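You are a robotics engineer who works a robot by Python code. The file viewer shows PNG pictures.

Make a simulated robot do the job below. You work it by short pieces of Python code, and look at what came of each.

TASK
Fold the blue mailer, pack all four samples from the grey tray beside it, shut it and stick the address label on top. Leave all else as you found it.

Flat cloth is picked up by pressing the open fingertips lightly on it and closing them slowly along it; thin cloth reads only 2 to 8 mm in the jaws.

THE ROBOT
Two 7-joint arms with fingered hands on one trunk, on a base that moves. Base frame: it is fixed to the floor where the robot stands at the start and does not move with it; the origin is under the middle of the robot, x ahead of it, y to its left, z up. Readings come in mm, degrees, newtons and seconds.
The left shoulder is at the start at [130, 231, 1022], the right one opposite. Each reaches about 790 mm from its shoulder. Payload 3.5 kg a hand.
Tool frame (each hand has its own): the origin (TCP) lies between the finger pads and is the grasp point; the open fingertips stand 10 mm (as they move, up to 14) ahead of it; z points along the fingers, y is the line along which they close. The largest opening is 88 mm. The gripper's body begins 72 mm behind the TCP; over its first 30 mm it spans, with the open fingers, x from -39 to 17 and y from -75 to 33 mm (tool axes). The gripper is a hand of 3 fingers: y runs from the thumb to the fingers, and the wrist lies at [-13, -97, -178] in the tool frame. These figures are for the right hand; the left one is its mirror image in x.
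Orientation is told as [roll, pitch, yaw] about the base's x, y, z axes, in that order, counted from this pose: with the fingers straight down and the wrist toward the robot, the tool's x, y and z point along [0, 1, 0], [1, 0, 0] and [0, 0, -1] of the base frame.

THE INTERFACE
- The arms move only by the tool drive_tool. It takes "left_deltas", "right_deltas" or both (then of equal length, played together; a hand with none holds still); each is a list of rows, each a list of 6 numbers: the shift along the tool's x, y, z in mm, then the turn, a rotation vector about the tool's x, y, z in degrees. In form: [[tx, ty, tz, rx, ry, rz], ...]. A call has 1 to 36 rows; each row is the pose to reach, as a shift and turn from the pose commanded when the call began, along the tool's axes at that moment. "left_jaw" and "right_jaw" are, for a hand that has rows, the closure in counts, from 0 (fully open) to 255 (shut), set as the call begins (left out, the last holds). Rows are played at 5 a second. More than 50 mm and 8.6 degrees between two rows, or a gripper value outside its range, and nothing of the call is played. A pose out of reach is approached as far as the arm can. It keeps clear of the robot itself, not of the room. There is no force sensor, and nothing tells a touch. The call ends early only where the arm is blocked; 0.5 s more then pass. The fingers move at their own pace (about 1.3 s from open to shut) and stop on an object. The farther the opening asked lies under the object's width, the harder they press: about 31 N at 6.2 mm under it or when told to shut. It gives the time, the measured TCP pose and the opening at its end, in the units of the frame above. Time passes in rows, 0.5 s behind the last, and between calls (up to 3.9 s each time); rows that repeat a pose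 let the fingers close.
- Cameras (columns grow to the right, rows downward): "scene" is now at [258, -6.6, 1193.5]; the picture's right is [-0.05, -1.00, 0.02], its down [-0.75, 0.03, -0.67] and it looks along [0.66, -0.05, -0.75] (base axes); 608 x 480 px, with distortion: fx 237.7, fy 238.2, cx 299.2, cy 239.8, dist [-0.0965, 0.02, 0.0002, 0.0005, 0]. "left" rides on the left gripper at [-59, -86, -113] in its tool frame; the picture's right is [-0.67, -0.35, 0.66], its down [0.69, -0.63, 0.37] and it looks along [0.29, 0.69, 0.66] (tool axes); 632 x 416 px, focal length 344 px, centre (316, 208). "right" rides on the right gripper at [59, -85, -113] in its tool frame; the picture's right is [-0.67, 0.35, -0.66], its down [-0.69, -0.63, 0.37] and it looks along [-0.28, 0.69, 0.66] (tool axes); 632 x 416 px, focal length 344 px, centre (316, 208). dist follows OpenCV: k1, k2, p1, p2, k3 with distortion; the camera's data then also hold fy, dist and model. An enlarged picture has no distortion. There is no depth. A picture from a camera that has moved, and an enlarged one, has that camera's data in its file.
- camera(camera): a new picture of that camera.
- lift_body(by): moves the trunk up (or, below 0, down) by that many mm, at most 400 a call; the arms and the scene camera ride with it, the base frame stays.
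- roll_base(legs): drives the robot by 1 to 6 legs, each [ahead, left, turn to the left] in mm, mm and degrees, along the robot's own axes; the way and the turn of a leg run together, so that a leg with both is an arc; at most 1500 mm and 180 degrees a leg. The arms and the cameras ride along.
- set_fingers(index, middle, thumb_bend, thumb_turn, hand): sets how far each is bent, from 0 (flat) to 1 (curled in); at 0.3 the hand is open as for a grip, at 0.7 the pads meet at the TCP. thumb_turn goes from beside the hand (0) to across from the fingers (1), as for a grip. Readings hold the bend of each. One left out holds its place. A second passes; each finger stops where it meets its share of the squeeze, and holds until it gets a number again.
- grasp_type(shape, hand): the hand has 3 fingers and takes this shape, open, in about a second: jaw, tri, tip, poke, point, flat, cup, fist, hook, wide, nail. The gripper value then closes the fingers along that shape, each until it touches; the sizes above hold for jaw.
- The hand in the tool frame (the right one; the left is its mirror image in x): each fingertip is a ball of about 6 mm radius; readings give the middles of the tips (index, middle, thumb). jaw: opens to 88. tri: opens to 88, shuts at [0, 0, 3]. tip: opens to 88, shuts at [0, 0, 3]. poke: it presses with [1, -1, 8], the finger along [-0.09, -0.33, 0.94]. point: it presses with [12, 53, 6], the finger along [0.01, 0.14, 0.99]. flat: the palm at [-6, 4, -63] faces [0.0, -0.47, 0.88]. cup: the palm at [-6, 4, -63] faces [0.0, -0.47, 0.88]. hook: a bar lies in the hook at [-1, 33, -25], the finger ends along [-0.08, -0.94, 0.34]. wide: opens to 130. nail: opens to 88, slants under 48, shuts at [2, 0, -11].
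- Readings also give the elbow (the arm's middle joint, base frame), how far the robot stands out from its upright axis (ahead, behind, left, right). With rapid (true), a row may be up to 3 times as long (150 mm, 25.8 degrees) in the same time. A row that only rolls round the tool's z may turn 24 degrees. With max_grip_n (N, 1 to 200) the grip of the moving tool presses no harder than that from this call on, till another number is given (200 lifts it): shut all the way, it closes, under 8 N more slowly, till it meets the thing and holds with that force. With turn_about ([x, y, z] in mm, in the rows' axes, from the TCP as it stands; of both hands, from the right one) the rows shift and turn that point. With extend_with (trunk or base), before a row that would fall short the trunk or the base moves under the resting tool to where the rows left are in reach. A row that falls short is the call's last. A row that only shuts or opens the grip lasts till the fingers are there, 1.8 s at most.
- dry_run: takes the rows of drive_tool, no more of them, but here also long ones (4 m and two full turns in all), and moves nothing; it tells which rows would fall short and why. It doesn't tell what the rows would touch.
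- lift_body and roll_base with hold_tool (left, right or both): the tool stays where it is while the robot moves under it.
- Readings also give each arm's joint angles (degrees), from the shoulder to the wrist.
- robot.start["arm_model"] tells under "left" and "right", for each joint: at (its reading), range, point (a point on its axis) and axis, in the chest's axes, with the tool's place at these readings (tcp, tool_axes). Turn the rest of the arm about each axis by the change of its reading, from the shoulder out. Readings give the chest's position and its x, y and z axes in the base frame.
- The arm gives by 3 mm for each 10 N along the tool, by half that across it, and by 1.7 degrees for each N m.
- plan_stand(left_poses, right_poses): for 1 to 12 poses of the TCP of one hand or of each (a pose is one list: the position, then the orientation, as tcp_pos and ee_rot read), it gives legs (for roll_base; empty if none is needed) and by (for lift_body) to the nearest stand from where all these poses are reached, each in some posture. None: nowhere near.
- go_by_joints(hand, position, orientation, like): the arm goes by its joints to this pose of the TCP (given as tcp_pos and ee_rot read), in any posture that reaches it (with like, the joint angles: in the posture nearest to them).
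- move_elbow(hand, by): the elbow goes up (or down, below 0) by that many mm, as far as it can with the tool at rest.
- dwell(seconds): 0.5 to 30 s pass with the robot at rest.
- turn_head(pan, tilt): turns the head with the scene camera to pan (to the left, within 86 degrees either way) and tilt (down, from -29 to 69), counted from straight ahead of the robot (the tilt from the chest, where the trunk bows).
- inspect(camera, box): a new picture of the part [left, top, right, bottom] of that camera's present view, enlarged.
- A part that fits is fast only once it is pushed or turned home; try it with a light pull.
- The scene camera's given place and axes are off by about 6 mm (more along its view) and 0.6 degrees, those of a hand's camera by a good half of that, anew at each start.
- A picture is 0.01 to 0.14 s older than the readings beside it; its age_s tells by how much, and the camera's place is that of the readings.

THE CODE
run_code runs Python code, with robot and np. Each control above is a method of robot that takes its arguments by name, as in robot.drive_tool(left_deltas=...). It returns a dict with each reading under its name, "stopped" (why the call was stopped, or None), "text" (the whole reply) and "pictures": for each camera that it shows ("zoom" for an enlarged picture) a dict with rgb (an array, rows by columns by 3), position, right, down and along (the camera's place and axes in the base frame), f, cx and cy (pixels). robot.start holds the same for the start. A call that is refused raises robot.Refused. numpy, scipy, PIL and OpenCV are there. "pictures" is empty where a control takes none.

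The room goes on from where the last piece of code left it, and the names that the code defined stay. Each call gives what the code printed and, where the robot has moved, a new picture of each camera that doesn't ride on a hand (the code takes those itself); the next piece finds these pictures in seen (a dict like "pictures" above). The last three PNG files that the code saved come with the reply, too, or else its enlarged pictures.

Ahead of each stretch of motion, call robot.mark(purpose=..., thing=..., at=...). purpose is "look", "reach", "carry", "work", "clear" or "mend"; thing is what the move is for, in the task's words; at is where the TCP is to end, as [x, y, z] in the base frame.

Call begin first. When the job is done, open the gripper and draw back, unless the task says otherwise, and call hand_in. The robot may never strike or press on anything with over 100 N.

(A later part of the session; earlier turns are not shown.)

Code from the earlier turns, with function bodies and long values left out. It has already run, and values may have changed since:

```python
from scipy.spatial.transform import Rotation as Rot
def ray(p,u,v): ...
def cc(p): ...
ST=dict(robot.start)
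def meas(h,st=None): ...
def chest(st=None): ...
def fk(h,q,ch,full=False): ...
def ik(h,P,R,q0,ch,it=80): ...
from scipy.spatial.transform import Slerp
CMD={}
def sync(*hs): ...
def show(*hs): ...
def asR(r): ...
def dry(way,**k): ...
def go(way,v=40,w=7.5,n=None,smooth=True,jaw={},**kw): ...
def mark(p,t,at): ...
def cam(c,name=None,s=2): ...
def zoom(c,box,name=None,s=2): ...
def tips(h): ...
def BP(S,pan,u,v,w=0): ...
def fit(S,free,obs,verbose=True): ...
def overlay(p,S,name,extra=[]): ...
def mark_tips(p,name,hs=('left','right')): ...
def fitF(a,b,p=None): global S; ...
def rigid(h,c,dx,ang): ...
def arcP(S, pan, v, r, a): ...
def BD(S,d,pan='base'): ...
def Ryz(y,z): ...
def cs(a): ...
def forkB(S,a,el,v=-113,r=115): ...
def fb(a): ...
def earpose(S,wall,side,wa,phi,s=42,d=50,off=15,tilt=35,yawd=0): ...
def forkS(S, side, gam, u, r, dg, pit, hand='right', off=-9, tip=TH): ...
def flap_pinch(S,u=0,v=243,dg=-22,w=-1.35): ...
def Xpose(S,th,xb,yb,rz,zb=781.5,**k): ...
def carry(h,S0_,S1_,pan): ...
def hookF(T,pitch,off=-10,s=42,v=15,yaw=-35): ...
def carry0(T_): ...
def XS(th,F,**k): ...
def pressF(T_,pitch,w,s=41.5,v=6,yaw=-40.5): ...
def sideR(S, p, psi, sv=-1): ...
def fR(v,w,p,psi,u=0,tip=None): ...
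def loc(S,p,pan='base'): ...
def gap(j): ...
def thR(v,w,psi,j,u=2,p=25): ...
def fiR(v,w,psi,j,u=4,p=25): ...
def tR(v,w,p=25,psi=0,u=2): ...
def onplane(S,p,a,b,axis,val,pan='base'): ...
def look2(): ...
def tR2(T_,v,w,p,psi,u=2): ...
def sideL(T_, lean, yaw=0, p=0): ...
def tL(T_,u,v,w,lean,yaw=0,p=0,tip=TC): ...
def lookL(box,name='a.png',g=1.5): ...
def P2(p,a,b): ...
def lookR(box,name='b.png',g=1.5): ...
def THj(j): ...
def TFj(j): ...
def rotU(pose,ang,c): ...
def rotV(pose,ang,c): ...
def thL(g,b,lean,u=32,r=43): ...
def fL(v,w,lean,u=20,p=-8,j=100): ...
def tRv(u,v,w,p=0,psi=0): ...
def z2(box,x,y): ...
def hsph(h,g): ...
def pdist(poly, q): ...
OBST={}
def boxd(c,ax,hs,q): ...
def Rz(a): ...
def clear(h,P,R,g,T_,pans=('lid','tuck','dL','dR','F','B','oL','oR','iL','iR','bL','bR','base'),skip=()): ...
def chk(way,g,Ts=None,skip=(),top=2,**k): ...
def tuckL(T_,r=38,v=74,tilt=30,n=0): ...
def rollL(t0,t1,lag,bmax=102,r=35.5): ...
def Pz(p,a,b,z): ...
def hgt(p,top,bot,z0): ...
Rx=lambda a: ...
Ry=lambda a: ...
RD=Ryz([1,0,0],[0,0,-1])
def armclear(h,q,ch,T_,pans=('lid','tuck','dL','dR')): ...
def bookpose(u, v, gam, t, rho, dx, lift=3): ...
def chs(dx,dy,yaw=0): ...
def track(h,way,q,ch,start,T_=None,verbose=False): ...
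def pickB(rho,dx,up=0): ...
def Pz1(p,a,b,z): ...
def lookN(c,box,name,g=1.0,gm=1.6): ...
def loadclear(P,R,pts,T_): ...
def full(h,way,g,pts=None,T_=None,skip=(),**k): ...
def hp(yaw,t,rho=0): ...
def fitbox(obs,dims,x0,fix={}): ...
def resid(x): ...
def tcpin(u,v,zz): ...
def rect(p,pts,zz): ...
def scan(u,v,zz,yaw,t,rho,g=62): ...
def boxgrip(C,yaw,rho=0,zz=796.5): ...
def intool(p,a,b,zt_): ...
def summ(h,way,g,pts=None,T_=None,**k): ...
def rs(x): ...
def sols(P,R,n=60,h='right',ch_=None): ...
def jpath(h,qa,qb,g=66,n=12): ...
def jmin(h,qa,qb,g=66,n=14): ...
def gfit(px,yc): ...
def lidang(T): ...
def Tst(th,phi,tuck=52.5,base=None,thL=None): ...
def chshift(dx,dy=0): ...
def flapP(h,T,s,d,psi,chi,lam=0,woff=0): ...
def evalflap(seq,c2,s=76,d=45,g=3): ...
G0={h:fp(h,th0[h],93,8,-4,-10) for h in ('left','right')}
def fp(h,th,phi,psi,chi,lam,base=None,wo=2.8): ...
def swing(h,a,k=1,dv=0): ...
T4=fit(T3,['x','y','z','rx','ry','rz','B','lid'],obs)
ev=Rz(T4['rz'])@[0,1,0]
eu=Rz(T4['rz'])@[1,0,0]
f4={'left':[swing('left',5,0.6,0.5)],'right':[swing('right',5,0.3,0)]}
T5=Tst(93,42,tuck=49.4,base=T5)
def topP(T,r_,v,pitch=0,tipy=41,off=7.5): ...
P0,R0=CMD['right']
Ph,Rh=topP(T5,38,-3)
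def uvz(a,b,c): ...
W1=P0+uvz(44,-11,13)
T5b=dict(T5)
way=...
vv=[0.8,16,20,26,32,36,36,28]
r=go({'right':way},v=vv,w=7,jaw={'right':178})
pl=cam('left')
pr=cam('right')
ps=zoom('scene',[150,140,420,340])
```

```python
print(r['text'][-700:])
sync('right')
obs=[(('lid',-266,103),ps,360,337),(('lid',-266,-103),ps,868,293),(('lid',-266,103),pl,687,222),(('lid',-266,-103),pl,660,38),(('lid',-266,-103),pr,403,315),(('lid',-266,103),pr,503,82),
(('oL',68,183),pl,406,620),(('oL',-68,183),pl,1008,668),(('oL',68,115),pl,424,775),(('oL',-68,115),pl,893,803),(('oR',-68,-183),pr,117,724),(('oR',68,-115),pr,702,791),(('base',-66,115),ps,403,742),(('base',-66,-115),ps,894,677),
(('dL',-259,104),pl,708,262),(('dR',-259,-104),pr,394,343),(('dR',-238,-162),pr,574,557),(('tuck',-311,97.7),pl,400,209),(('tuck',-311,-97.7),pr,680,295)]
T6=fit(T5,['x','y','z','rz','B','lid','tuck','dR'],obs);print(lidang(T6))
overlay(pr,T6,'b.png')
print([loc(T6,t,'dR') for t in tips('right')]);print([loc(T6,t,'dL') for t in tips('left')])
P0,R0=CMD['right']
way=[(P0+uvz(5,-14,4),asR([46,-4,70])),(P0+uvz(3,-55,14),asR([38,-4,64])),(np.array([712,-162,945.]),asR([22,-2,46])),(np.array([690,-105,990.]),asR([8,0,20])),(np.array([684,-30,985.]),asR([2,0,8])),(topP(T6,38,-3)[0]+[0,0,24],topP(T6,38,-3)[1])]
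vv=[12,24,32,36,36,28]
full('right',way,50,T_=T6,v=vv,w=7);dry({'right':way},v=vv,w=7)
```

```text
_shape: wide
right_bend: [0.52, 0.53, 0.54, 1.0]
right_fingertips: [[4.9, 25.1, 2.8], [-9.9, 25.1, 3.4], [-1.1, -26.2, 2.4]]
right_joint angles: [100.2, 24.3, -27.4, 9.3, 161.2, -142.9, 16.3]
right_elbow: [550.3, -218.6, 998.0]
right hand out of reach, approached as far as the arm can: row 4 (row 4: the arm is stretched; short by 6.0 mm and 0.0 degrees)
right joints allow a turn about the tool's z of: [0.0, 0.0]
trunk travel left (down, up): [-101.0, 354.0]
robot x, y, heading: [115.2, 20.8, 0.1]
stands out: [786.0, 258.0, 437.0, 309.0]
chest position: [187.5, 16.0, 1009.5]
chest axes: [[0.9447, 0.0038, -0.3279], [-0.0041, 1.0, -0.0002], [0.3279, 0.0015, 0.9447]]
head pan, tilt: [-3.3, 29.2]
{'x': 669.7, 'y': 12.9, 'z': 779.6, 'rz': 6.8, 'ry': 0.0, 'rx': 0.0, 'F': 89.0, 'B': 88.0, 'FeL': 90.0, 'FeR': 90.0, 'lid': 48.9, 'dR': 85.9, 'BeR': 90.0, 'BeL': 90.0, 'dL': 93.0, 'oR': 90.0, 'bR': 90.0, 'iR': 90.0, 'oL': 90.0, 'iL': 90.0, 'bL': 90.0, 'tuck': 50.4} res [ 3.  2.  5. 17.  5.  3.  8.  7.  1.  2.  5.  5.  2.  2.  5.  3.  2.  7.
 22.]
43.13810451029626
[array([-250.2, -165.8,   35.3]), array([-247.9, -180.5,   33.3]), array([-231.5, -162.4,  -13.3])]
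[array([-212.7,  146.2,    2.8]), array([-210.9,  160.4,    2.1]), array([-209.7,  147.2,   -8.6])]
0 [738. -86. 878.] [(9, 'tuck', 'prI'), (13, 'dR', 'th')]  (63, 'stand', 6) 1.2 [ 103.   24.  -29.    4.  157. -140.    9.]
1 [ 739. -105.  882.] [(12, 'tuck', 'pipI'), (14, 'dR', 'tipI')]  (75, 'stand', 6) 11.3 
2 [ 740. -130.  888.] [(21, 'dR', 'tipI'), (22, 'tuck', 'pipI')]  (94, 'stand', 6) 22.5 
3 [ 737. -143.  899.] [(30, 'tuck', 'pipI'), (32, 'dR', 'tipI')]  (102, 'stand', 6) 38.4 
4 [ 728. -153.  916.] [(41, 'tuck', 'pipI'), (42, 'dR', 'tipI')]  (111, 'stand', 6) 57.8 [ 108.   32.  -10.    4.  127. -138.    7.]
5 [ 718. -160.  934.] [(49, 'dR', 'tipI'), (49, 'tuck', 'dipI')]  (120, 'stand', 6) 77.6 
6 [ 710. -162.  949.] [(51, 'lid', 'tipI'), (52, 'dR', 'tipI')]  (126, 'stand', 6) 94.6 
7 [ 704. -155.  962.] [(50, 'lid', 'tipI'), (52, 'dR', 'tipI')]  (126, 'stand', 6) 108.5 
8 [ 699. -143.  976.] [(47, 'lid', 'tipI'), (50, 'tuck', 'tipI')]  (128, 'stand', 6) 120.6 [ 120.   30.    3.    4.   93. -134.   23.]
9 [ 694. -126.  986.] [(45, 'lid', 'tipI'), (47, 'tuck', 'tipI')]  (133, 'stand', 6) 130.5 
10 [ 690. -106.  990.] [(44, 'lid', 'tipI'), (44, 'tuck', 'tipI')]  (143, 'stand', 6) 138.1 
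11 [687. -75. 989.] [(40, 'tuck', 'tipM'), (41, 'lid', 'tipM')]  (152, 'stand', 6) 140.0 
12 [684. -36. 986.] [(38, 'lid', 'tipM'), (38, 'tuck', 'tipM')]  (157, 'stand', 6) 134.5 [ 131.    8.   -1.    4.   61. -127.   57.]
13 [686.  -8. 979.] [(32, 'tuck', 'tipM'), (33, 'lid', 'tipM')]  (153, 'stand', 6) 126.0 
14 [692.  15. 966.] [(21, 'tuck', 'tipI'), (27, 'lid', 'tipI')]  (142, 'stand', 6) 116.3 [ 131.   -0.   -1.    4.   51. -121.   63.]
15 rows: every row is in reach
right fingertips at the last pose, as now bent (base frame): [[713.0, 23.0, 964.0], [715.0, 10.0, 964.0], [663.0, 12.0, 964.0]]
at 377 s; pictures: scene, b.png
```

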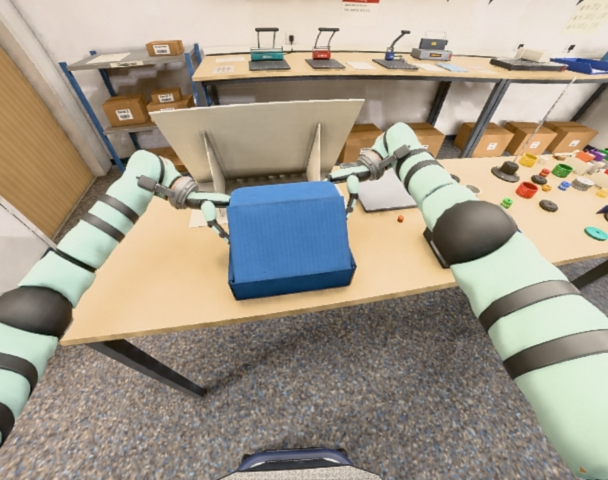

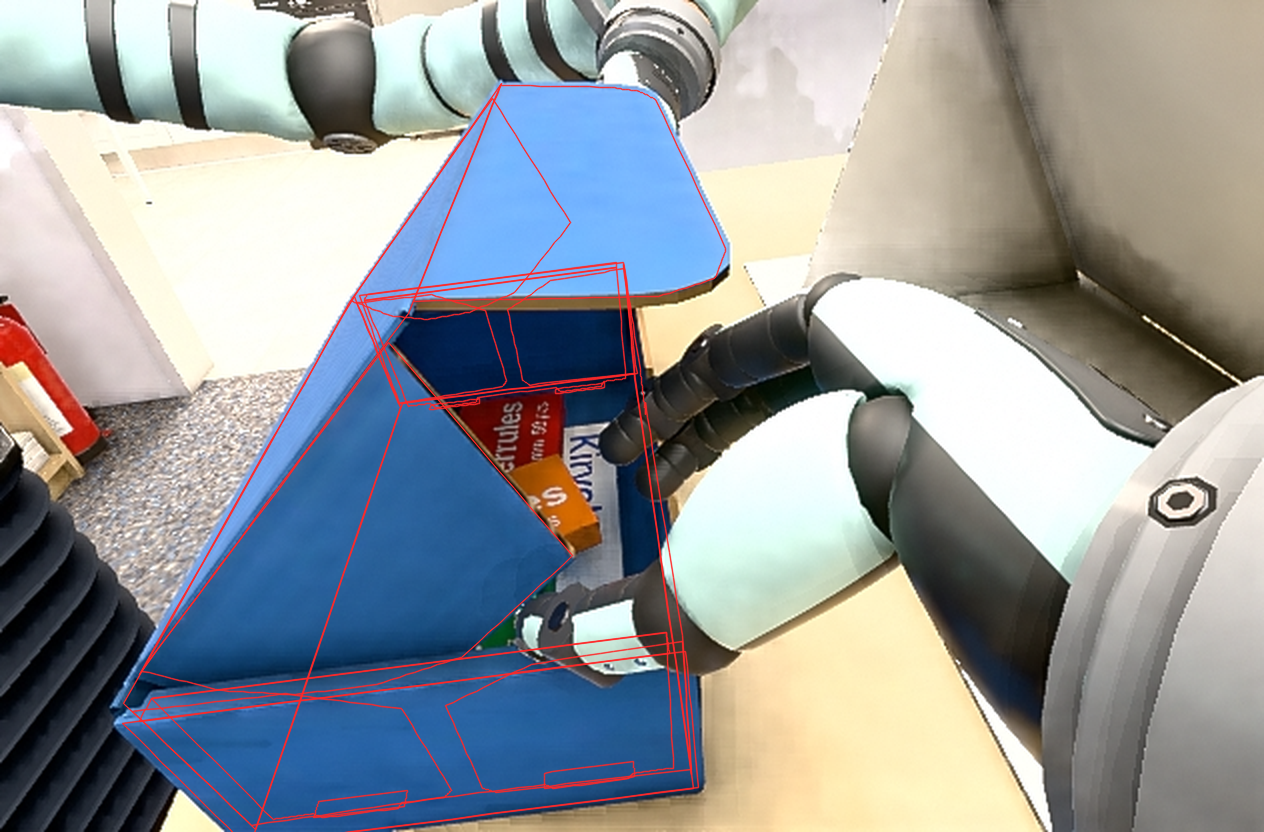

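```python
Ph,Rh=topP(T6,38,-3)
way=[(P0+uvz(3,-14,3),asR([45,-4,70])),(P0+uvz(1,-55,12),asR([37,-4,64])),(np.array([712,-165,945.]),asR([22,-2,46])),(np.array([690,-108,990.]),asR([8,0,20])),(np.array([686,-33,985.]),asR([2,0,9])),(Ph+[0,0,22],Rh)]
mark('reach','tuck flap of the lid',Ph)
r=go({'right':way},v=vv,w=7)
show()
pl=cam('left');overlay(pl,T6,'a.png');pr=cam('right');overlay(pr,T6,'b.png');ps=zoom('scene',[150,140,420,340]);overlay(ps,T6,'c.png')
```

```text
left [677.  116.3 867.1] [-54.4  -2.6 -63.2] err [-0.   0.7  0.4] [-0.1  0.2  0.1] w 0.0 tips [[-4.9, 3.1, 2.9], [10.3, 4.6, 3.8], [0.1, -8.0, 2.3]] q [75.0, 42.1, -31.1, 66.1, 156.7, -110.0, 25.1]
right [686.4  15.  965.9] [-0.4 -0.5  6.6] err [-6.   0.3  1.6] [-0.3 -0.5 -0.2] w 38.1 tips [[4.9, 25.1, 2.8], [-9.9, 25.1, 3.4], [-1.1, -26.2, 2.4]] q [109.7, 41.3, -57.4, 101.1, 103.5, -119.4, 112.3]
at 381 s; pictures: scene, a.png, b.png, c.png
```

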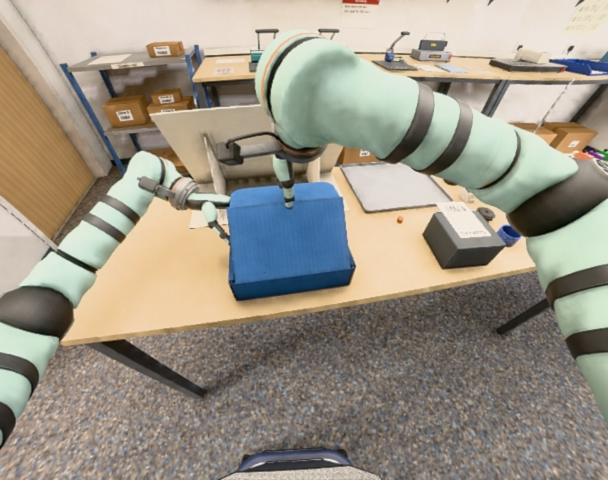

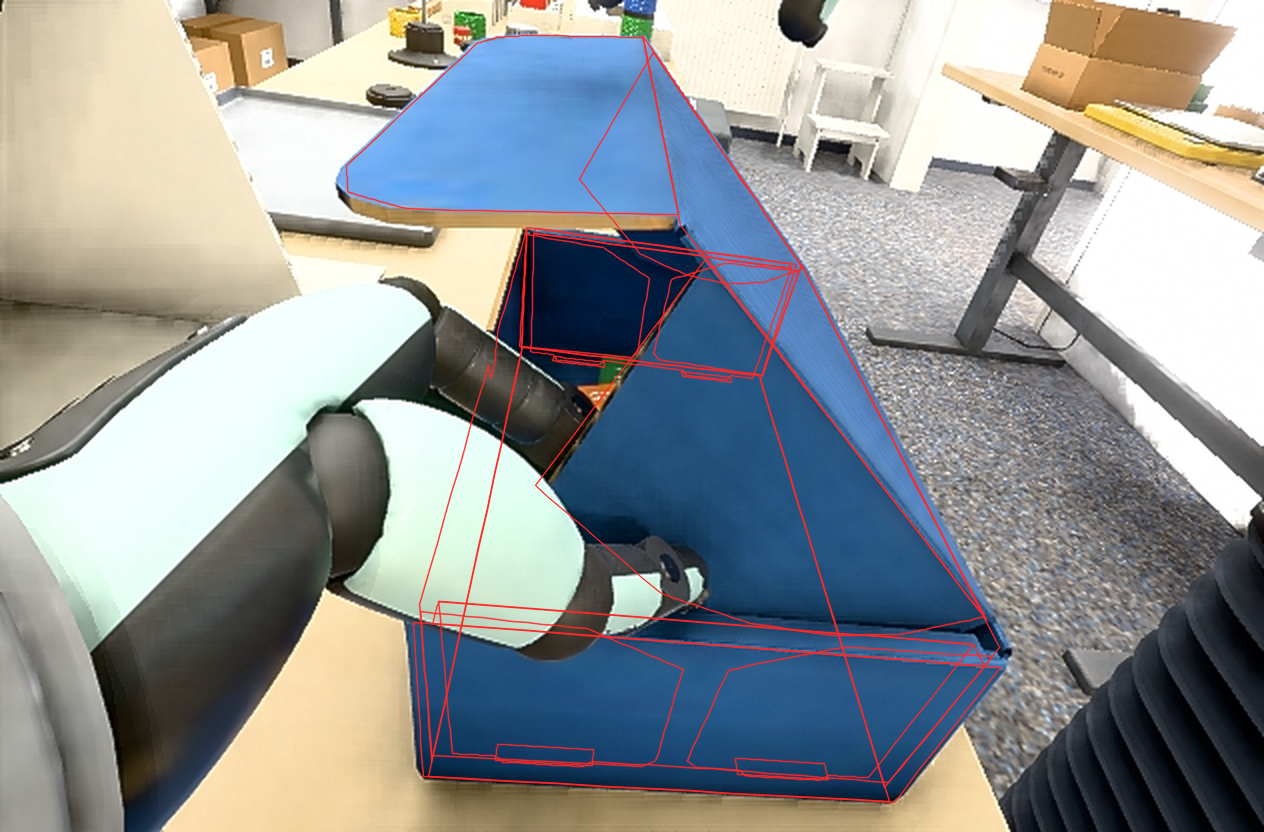

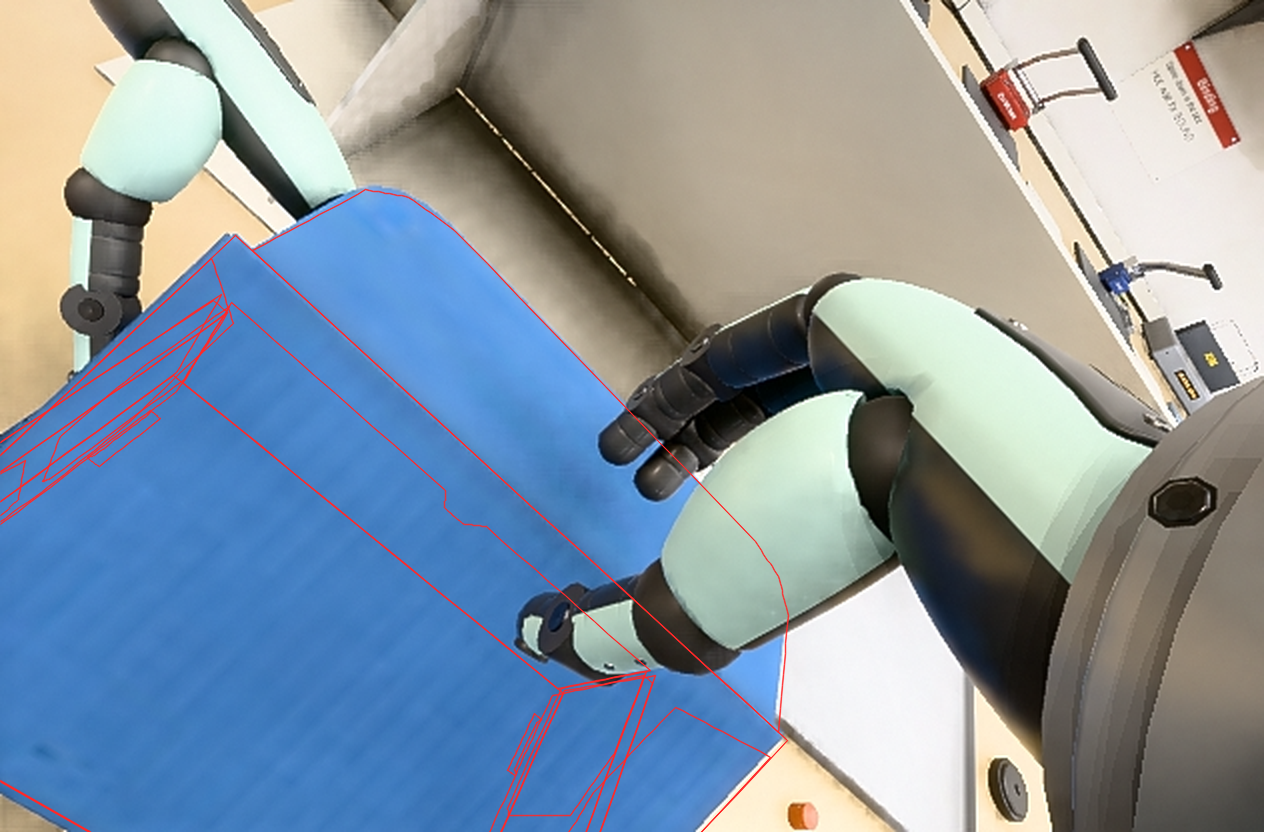

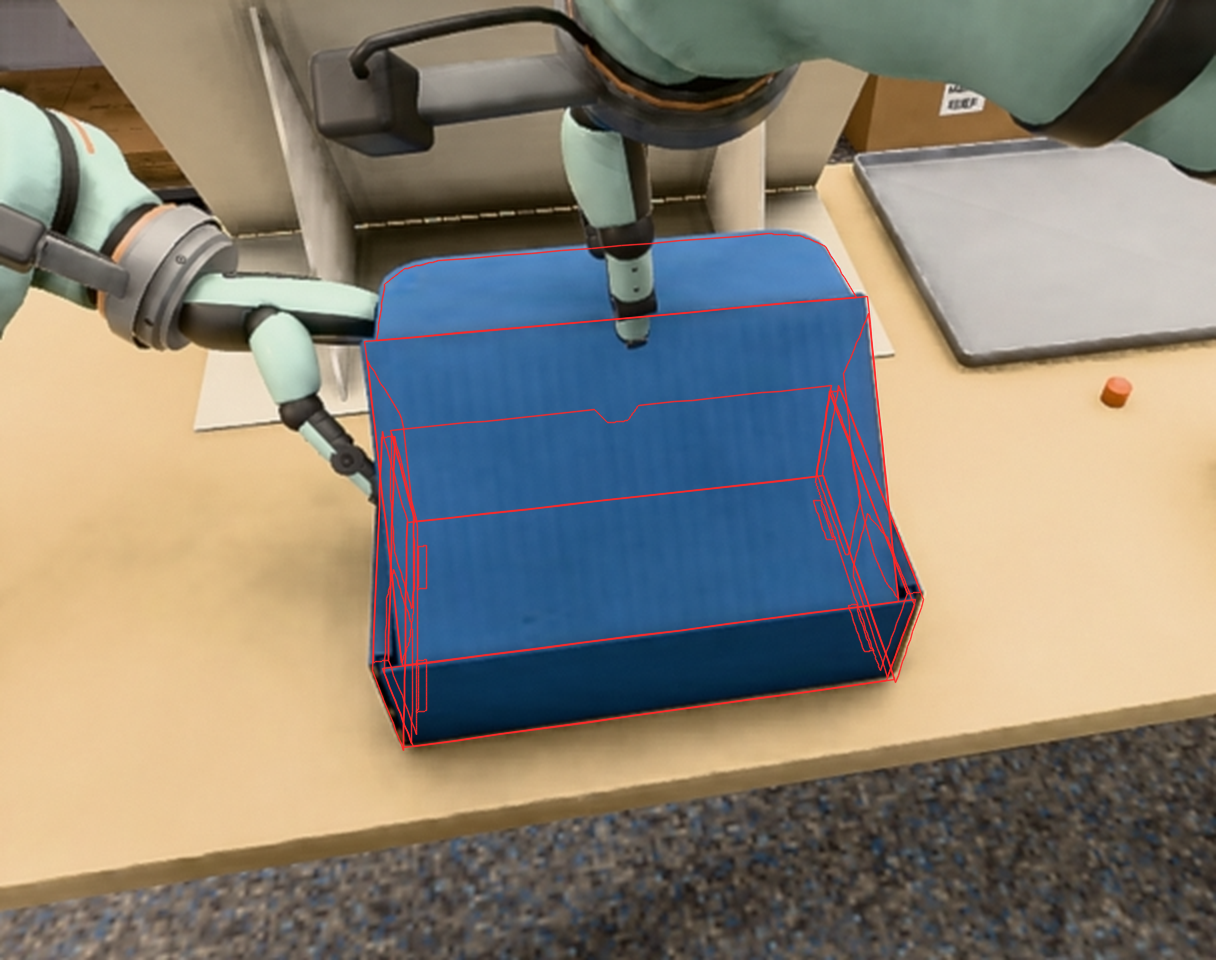

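```python
sync('right')
gb=Pz(ps,342,398,781);print(gb)
o,d=ray(cc(ps),253/2,8/2);nn=Rz(5.5)@[0,1,0];gt=o+d*((gb-o)@nn)/(d@nn);print(gt)
a1=(gt-gb)/np.linalg.norm(gt-gb);a2=np.cross(nn,a1);a2*=np.sign(a2[0]);print(a1,a2)
OBST['gusL']=((gb+gt)/2+a2*30,np.array([a1,nn,a2]).T,np.array([np.linalg.norm(gt-gb)/2,2,30.]))
ch=chest();qL=np.array(ST['left_joint angles']);PL,RL=meas('left')
print(fk('left',qL,ch,True)[2][5],armclear('left',qL,ch,T6),clear('left',PL,RL,15,T6)[:6])
eu=Rz(T6['rz'])@[1,0,0];ev=Rz(T6['rz'])@[0,1,0]
T6['dL']=87;res=[]
for du,dv,dz in [(34,6,10),(38,8,10),(36,6,16)]:
  for ro in (-54,-48,-42):
    for pi in (-3,-12,-20):
      for ya in (-63,-53):
        P=PL+uvz(du,dv,dz);R=asR([ro,pi,ya]);q,e=ik('left',P,R,qL,ch)
        c1=clear('left',P,R,50,T6);c2_=clear('left',P+uvz(0,22,1),R,50,T6);c3=clear('left',(P+PL)/2-[0,0,2],Slerp([0,1],Rot.from_matrix([RL,R]))(0.35).as_matrix(),50,T6,skip=('th',))
        res.append((min(c1[0][0],c2_[0][0],c3[0][0]),armclear('left',q,ch,T6),(du,dv,dz,ro,pi,ya),c1[0],c2_[0],c3[0],int(q[3])))
for x in sorted(res,key=lambda x:-min(x[0]*4,x[1][0]))[:10]: print(x)
```

```text
[817.2 184.  781. ]
[870.7 189.1 985.3]
[0.3 0.  1. ] [ 1.   0.1 -0.3]
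[763.9 275.9 960. ] (57, 'stand', 6) [(-2, 'dL', 'tipM'), (8, 'tuck', 'rootI'), (9, 'bL', 'tipM'), (9, 'iL', 'tipM'), (13, 'oL', 'th'), (19, 'F', 'pipM')]
(13, (66, 'stand', 6), (38, 8, 10, -54, -12, -53), (14, 'tuck', 'pipI'), (15, 'dL', 'tipI'), (13, 'tuck', 'rootI'), 63)
(13, (49, 'stand', 6), (38, 8, 10, -54, -3, -53), (15, 'F', 'tipM'), (14, 'dL', 'tipI'), (13, 'F', 'dipM'), 61)
(11, (69, 'stand', 6), (34, 6, 10, -54, -12, -53), (12, 'tuck', 'pipI'), (11, 'dL', 'tipI'), (12, 'tuck', 'rootI'), 65)
(11, (48, 'stand', 6), (38, 8, 10, -48, -3, -53), (14, 'tuck', 'prI'), (14, 'dL', 'tipI'), (11, 'tuck', 'rootI'), 65)
(11, (67, 'stand', 6), (38, 8, 10, -48, -12, -53), (11, 'tuck', 'pipI'), (15, 'dL', 'tipI'), (11, 'tuck', 'rootI'), 68)
(10, (51, 'stand', 6), (34, 6, 10, -54, -3, -53), (15, 'F', 'tipM'), (10, 'dL', 'tipI'), (11, 'tuck', 'rootI'), 63)
(10, (47, 'stand', 6), (36, 6, 16, -54, -3, -53), (13, 'tuck', 'pipI'), (15, 'dL', 'tipI'), (10, 'tuck', 'rootI'), 62)
(11, (37, 'stand', 6), (38, 8, 10, -54, -12, -63), (12, 'tuck', 'pipI'), (11, 'dL', 'tipI'), (11, 'tuck', 'rootI'), 48)
(9, (50, 'stand', 6), (34, 6, 10, -48, -3, -53), (11, 'tuck', 'prI'), (10, 'dL', 'tipI'), (9, 'tuck', 'rootI'), 67)
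(9, (69, 'stand', 6), (34, 6, 10, -48, -12, -53), (9, 'tuck', 'prI'), (11, 'dL', 'tipI'), (10, 'tuck', 'rootI'), 70)
at 381 s; pictures: none, as the robot has not moved
```

```python
Ph,Rh=topP(T6,40,-3)
mark('reach','tuck flap of the lid',Ph)
r=go({'right':[(Ph+[0,0,9],Rh),(Ph,Rh)]},v=[8,5],jaw={'right':117})
show('right');print([loc(T6,t,'tuck') for t in tips('right')])
pl=cam('left');overlay(pl,T6,'a.png',extra=list(tips('right')))
def bsP(T,gap=0.,v=0,zz=826,lean=28,tps=((9,50,3),(0,-50,1))):
    R=Rz(T['rz'])@Ry(-lean)@Rz(-90)@RD;a,b=[R@np.array(t,float) for t in tps];e_=Rz(T['rz'])@[1,0,0]
    R=Rz(-np.degrees(np.arctan2((a-b)@e_,100)))@R;m=(R@np.array(tps[0],float)+R@np.array(tps[1],float))/2
    c=BP(T,'B',-66-(zz-T['z'])/0.99,v,-(7.5+gap));return c-m,R
PL,RL=CMD['left'];W1=PL+uvz(38,8,10);R1=asR([-54,-10,-53]);Pb_,Rb_=bsP(T6,14,25)
def Rl(lean,yaw): return Rz(T6['rz'])@Ry(-lean)@Rz(yaw)@RD
def bx(u,v,zz,T=None): p=BP(T or T6,'base',u,v,0);p[2]=zz;return p
way=[(PL+uvz(1,0,0.3),RL),(PL+uvz(19,4,3),Slerp([0,1],Rot.from_matrix([RL,R1]))(0.35).as_matrix()),(W1,R1),(W1+uvz(-1,52,6),asR([-48,-10,-55])),(bx(-25,178,880),Rl(-18,-72)),(bx(-105,140,858),Rl(12,-86)),(bx(-108,70,836),Rb_)]
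vv=[0.8,16,20,26,36,36,34]
full('left',way,52,T_=T6,v=vv,w=7.5);dry({'left':way},v=vv,w=7.5)
print(Rot.from_matrix(Rb_@RD.T).as_euler('xyz',degrees=True),[loc(T6,Pb_+Rb_@np.array(t),'B') for t in ((9,50,3),(0,-50,1),(-5,49,2))])
```

```text
right [697.   16.2 940.2] [0.1 0.3 6.7] err [ 2.7  1.3 -1.8] [ 0.1  0.3 -0.1] w 72.9 tips [[4.8, 40.4, 3.8], [-8.5, 40.4, 4.2], [0.1, -42.2, 3.3]] q [106.0, 40.1, -56.6, 100.2, 99.7, -117.8, 110.2]
[array([-308.9,    4.8,   -5. ]), array([-308.9,   -8.6,   -4.5]), array([-226. ,    0.2,    4.7])]
0 [678. 116. 867.] [(8, 'tuck', 'rootI'), (12, 'bL', 'th')]  (55, 'stand', 6) 0.1 [  76.   41.  -31.   65.  156. -110.   25.]
1 [685. 118. 868.] [(8, 'tuck', 'rootI'), (13, 'bL', 'th')]  (55, 'stand', 6) 0.2 
2 [703. 124. 872.] [(13, 'F', 'tipM'), (13, 'tuck', 'prI')]  (54, 'stand', 6) 0.0 
3 [714. 132. 878.] [(15, 'tuck', 'pipI'), (19, 'F', 'tipM')]  (63, 'stand', 6) 0.0 
4 [711. 162. 881.] [(20, 'dL', 'tipI'), (25, 'F', 'tipM')]  (74, 'stand', 6) 0.0 [  72.   46.  -24.   65.  152. -104.   18.]
5 [706. 180. 883.] [(30, 'dL', 'tipI'), (33, 'bL', 'tipM')]  (82, 'stand', 6) 0.0 
6 [695. 182. 882.] [(27, 'dL', 'tipI'), (32, 'tuck', 'pipI')]  (77, 'stand', 6) 0.0 
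7 [679. 183. 882.] [(23, 'dL', 'dipI'), (33, 'tuck', 'pipI')]  (82, 'stand', 6) 0.0 
8 [659. 184. 882.] [(19, 'dL', 'pipI'), (29, 'lid', 'pipI')]  (96, 'stand', 6) 0.0 [  70.   56.  -26.   89.  142. -105.   22.]
9 [639. 185. 881.] [(19, 'dL', 'pipI'), (23, 'lid', 'pipI')]  (118, 'stand', 6) 0.0 
10 [621. 185. 880.] [(20, 'dL', 'pipI'), (21, 'lid', 'pipI')]  (143, 'stand', 6) 0.0 
11 [602. 181. 877.] [(23, 'dL', 'pipM'), (24, 'lid', 'pipM')]  (162, 'lid', 6) 0.0 
12 [581. 172. 873.] [(23, 'dL', 'pipM'), (24, 'lid', 'pipM')]  (167, 'lid', 6) 0.0 [  62.   63.  -21.  121.  125. -100.   24.]
13 [562. 160. 867.] [(20, 'oL', 'tipM'), (22, 'B', 'tipM')]  (174, 'dL', 6) 0.0 
14 [551. 145. 861.] [(18, 'B', 'tipM'), (19, 'oL', 'tipM')]  (176, 'dL', 6) 0.0 
15 [550. 128. 854.] [(18, 'B', 'tipM'), (19, 'lid', 'tipM')]  (170, 'dL', 6) 0.0 
16 [551. 101. 846.] [(22, 'B', 'tipM'), (22, 'lid', 'tipM')]  (158, 'dL', 6) 0.0 [ 59.  51. -27. 140.  95. -99.  20.]
17 [555.  69. 836.] [(23, 'B', 'tipM'), (26, 'lid', 'tipM')]  (142, 'lid', 6) 0.0 [  60.   44.  -32.  140.   86. -101.   18.]
18 rows: every row is in reach
left fingertips at the last pose, as now bent (base frame): [[552.0, 67.0, 831.0], [566.0, 65.0, 838.0], [556.0, 78.0, 835.0]]
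[ 28.    0.  -88.3] [array([-114.2,  -25.7,  -21.5]), array([-111.7,   75.7,  -21.5]), array([-108.9,  -23.6,  -34.5])]
at 382 s; pictures: scene, a.png
```

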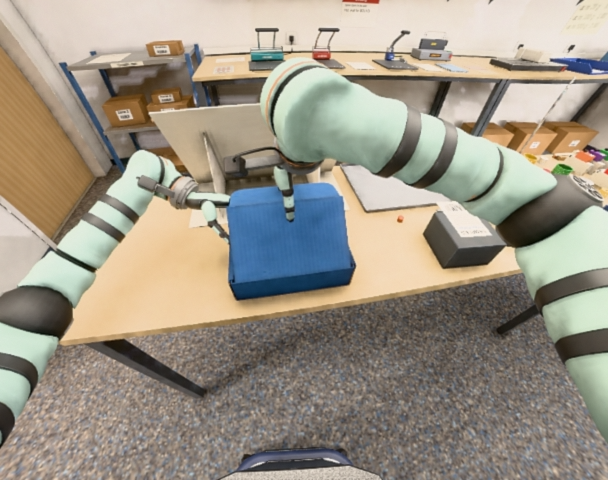

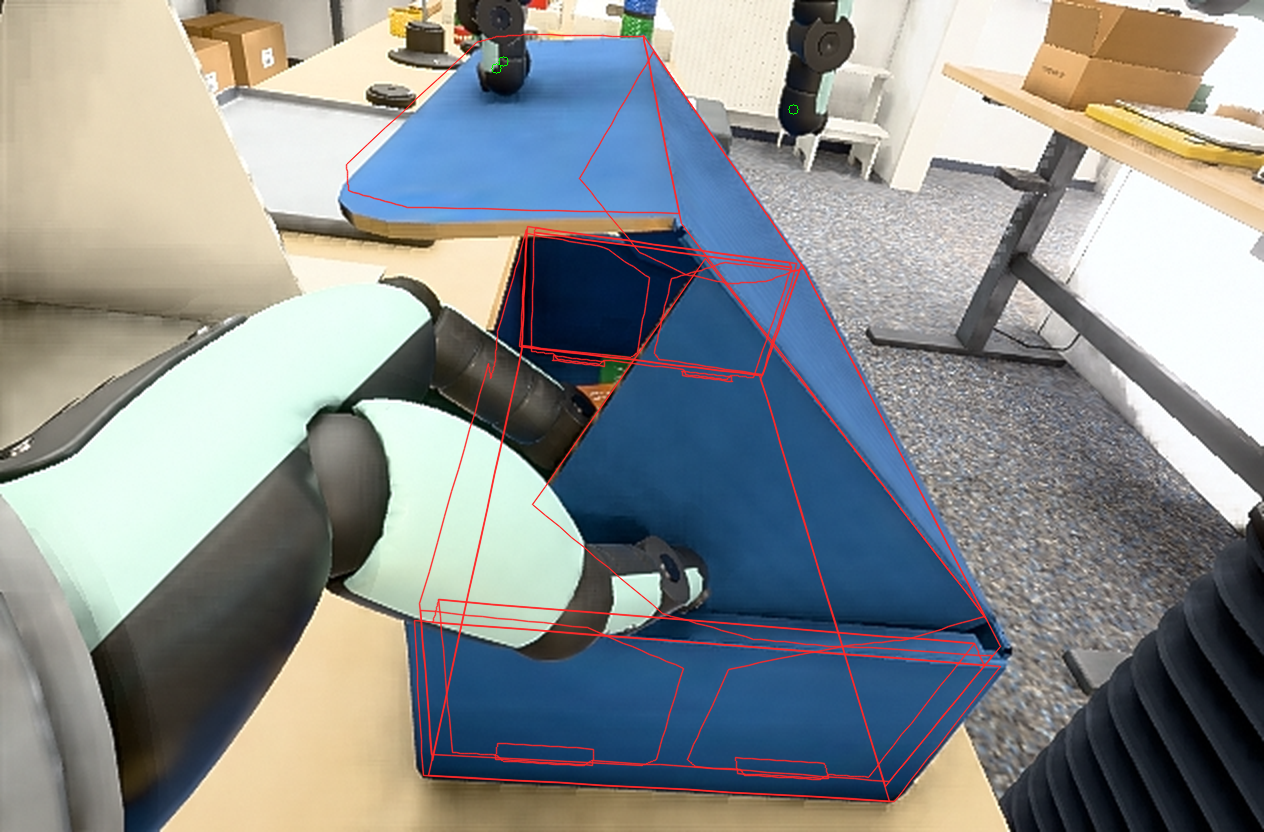

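```python
Pb_,Rb_=bsP(T6,14,25,lean=22)
way[-2]=(bx(-105,140,858),Rl(8,-86));way[-1]=(bx(-104,70,838),Rb_)
summ('left',way+[bsP(T6,0,0,lean=22)],52,T_=T6,v=vv+[20],w=7.5);dry({'left':way+[bsP(T6,0,0,lean=22)]},v=vv+[20],w=7.5)
mark('reach','back wall of the mailer',bsP(T6,0,0,lean=22)[0])
r=go({'left':way},v=vv,w=7.5,jaw={'left':142})
print(r['stopped'],'reach' in r['text'] and r['text'][-600:]);show()
pl=cam('left');overlay(pl,T6,'a.png');pr=cam('right');overlay(pr,T6,'b.png');ps=zoom('scene',[150,140,420,340]);overlay(ps,T6,'c.png')
```

```text
21 hand (-3, 'B', 'tipM', 20) arm (54, 'stand', 6, 2) ik 0.1 load (0,) q [  59.   33.  -38.   62.   85. -110.   17.] [ 76.  63. -20. 136. 156. -98.  26.]
21 rows: every row is in reach
left fingertips at the last pose, as now bent (base frame): [[587.0, 2.0, 821.0], [601.0, 0.0, 827.0], [591.0, 13.0, 824.0]]
None False
left [556.7  68.7 840.4] [ 21.9   0.1 -88.2] err [-2.5 -0.9  2.4] [0.1 0.1 0.2] w 38.1 tips [[-4.8, 24.7, 2.5], [8.7, 24.4, 2.8], [0.1, -26.2, 3.5]] q [62.8, 44.8, -30.9, 136.5, 93.9, -101.4, 19.7]
right [696.8  16.4 939.7] [0.1 0.3 6.7] err [ 2.5  1.5 -2.3] [ 0.1  0.3 -0.1] w 72.4 tips [[4.8, 40.4, 3.8], [-8.5, 40.4, 4.2], [0.1, -42.2, 3.3]] q [106.1, 40.1, -56.6, 100.2, 99.7, -117.8, 110.3]
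at 387 s; pictures: scene, a.png, b.png, c.png
```

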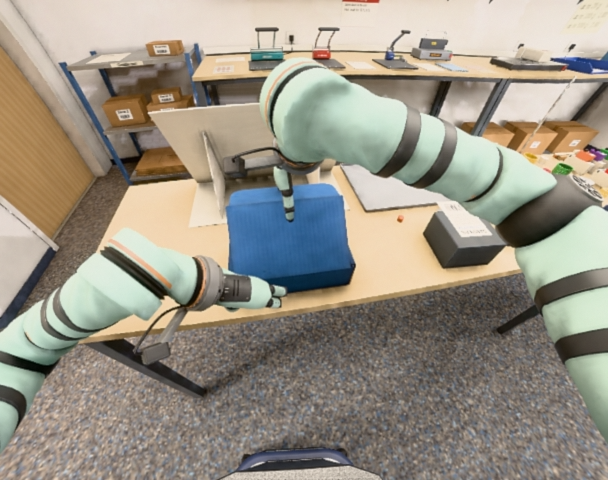

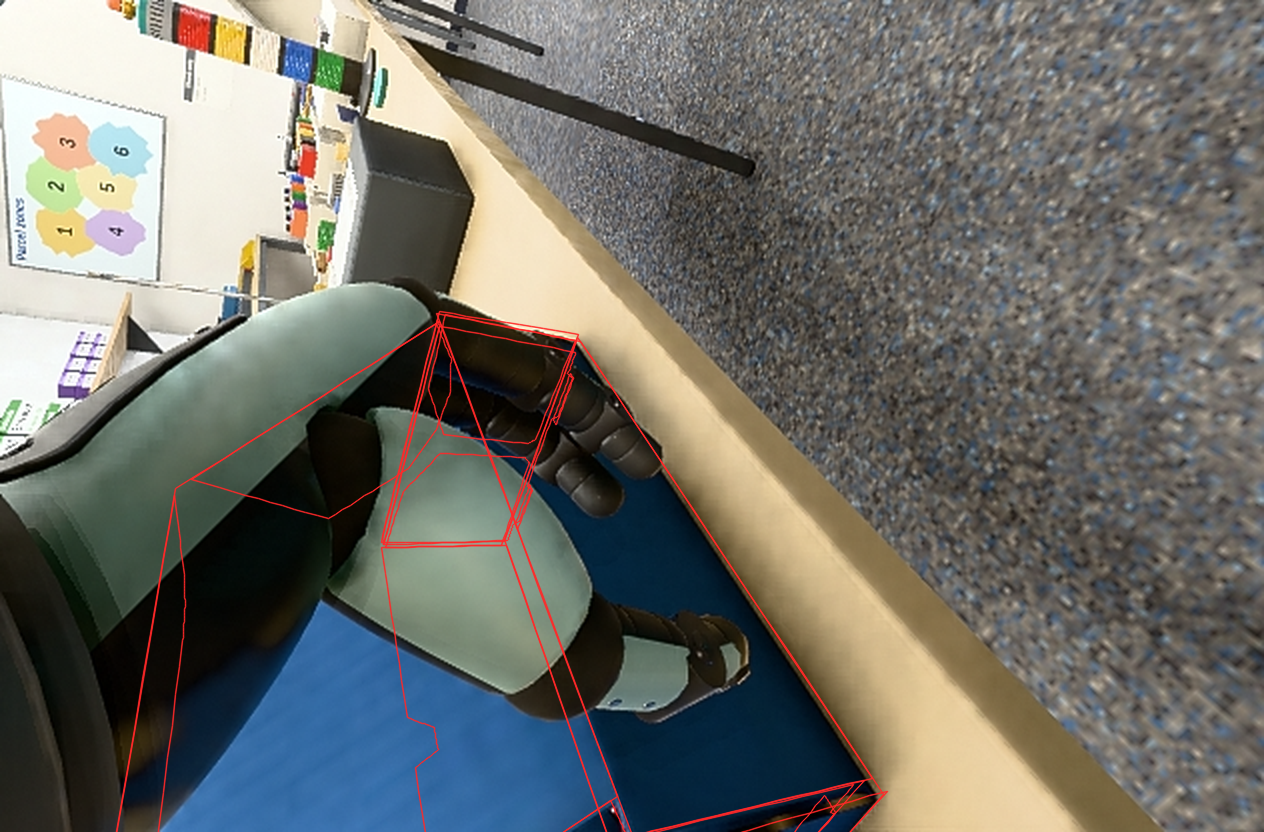

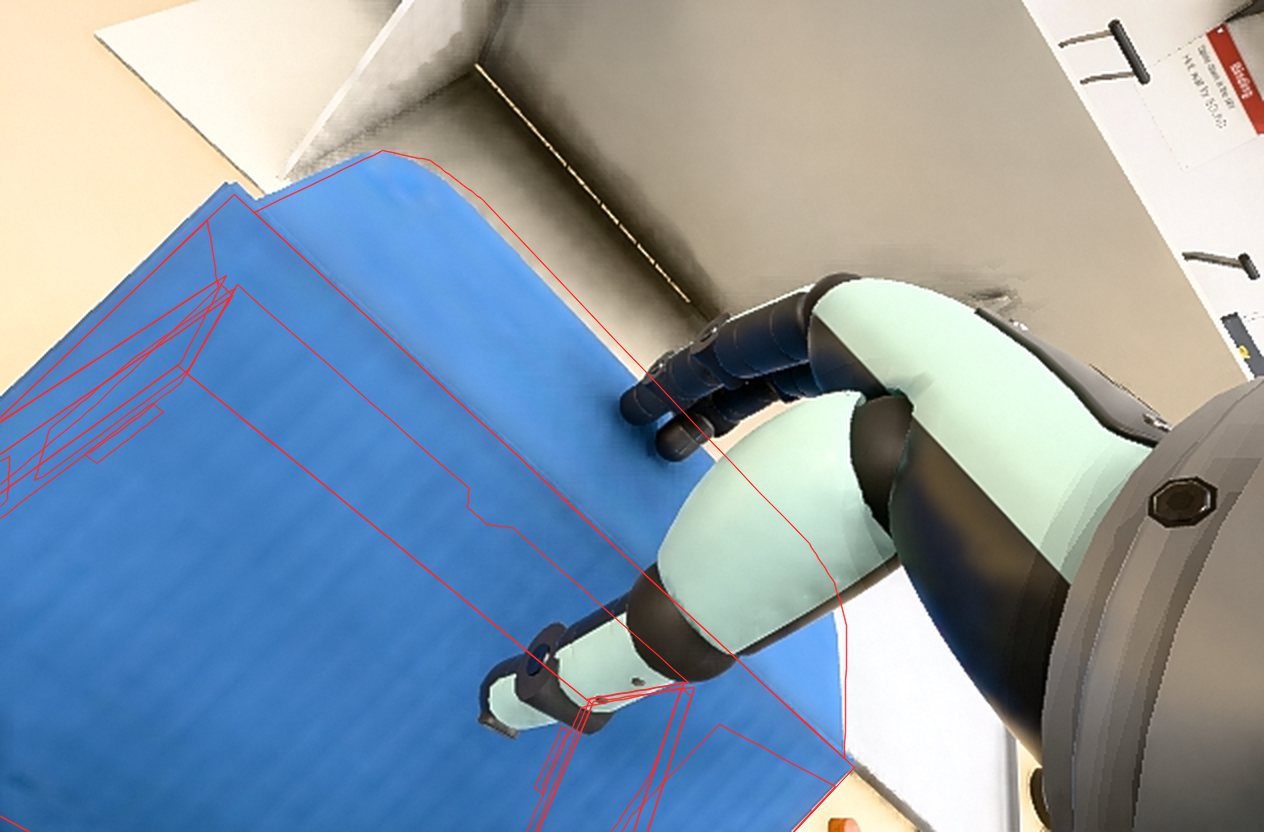

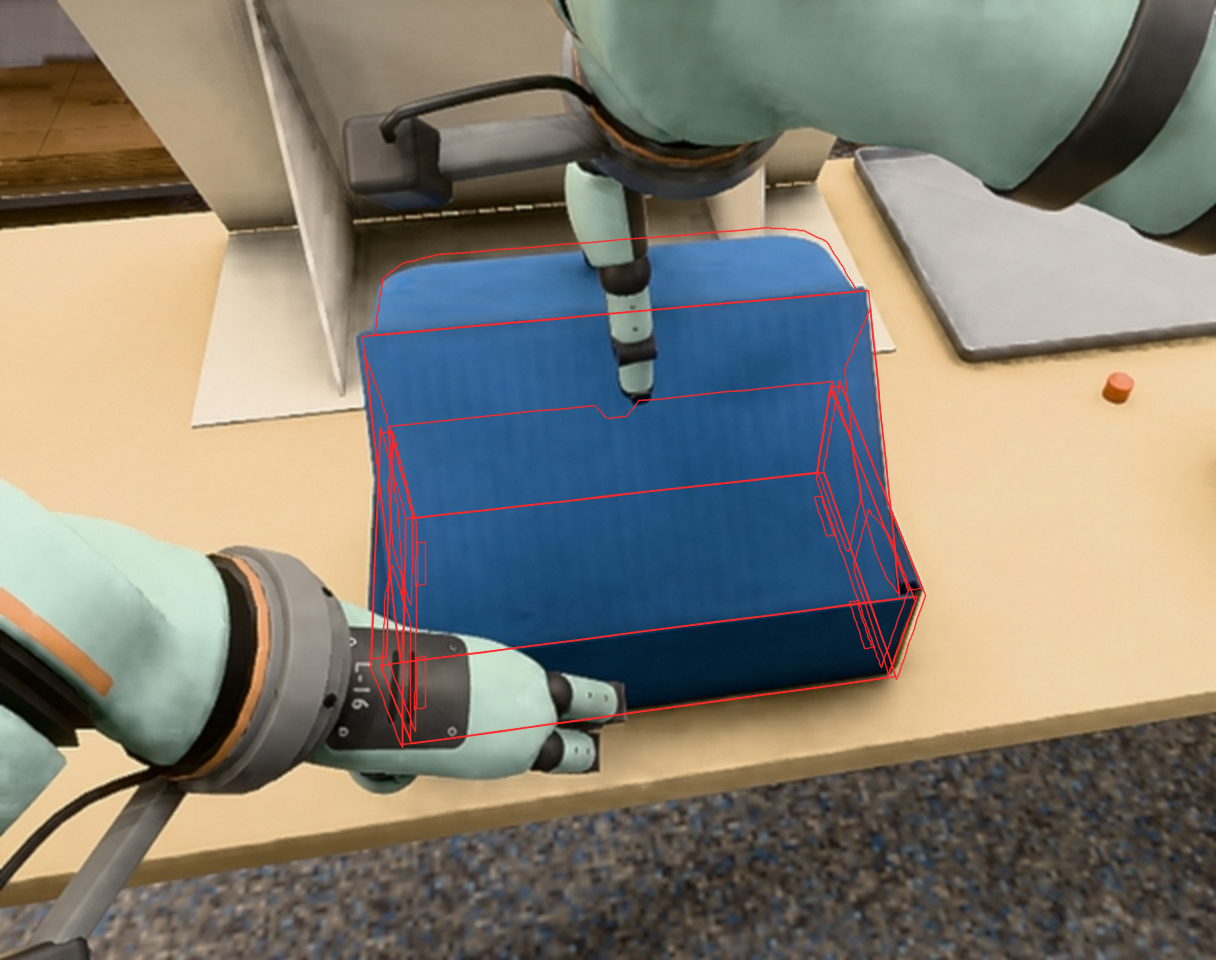

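```python
obs=[(('lid',-266,103),ps,357,335),(('lid',-266,-103),ps,864,288),(('lid',-266,103),pr,228,183),(('lid',-266,-103),pr,851,768),(('base',-66,-115),ps,892,676),(('oR',-68,-183),ps,921,590),
(('base',-66,115),pl,884,795),(('base',-66,-115),pl,578,338),(('tuck',-328,75),pr,443,180),(('tuck',-311,97.7),pr,372,156),(('tuck',-328,-75),ps,770,237),(('tuck',-328,75),ps,435,264),(('B',-136,111),pl,622,808)]
T7=fit(T6,['x','y','rz','B','lid','tuck'],obs);print(lidang(T7))
print([loc(T7,t,'tuck') for t in tips('right')])
zs=zoom('left',[140,40,260,150],'c.png')
Pb_,Rb_=bsP(T7,1.0,-2,lean=22,zz=828);eL=meas('left')[0]-CMD['left'][0]
Pb_=Pb_-eL*0.7
mark('reach','back wall of the mailer',Pb_)
r=go({'left':[(Pb_-eu*13+ev*14+[0,0,2],Rb_),(Pb_,Rb_)]},v=[22,8],jaw={'left':0})
show('left');print([loc(T7,t,'B') for t in tips('left')])
pl=cam('left');overlay(pl,T7,'a.png');ps=zoom('scene',[150,140,420,340]);overlay(ps,T7,'b.png')
```

```text
{'x': 669.7, 'y': 13.8, 'z': 779.6, 'rz': 7.1, 'ry': 0.0, 'rx': 0.0, 'F': 89.0, 'B': 88.6, 'FeL': 90.0, 'FeR': 90.0, 'lid': 47.3, 'dR': 85.9, 'BeR': 90.0, 'BeL': 90.0, 'dL': 87.0, 'oR': 90.0, 'bR': 90.0, 'iR': 90.0, 'oL': 90.0, 'iL': 90.0, 'bL': 90.0, 'tuck': 56.5} res [ 2.  2.  6.  5.  3.  5.  0.  2. 34.  3.  5.  1. 32.]
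44.09287078160491
[array([-309.1,    3.8,   -6.8]), array([-309.1,   -9.7,   -6.4]), array([-227.4,   -0.4,   10.3])]
left [591.    3.3 826.9] [ 21.6  -0.1 -88.2] err [-1.   0.3  1.1] [-0.1  0.4 -0.1] w 86.4 tips [[-4.3, 50.3, 1.9], [9.1, 50.1, 3.8], [-0.2, -49.8, 1.0]] q [68.6, 33.0, -38.1, 123.8, 85.6, -100.8, 18.0]
[array([-111.5,  -51. ,  -20.6]), array([-114.4,  -52. ,   -7.3]), array([-113.4,   49.4,   -7.7])]
at 389 s; pictures: scene, c.png, a.png, b.png
```

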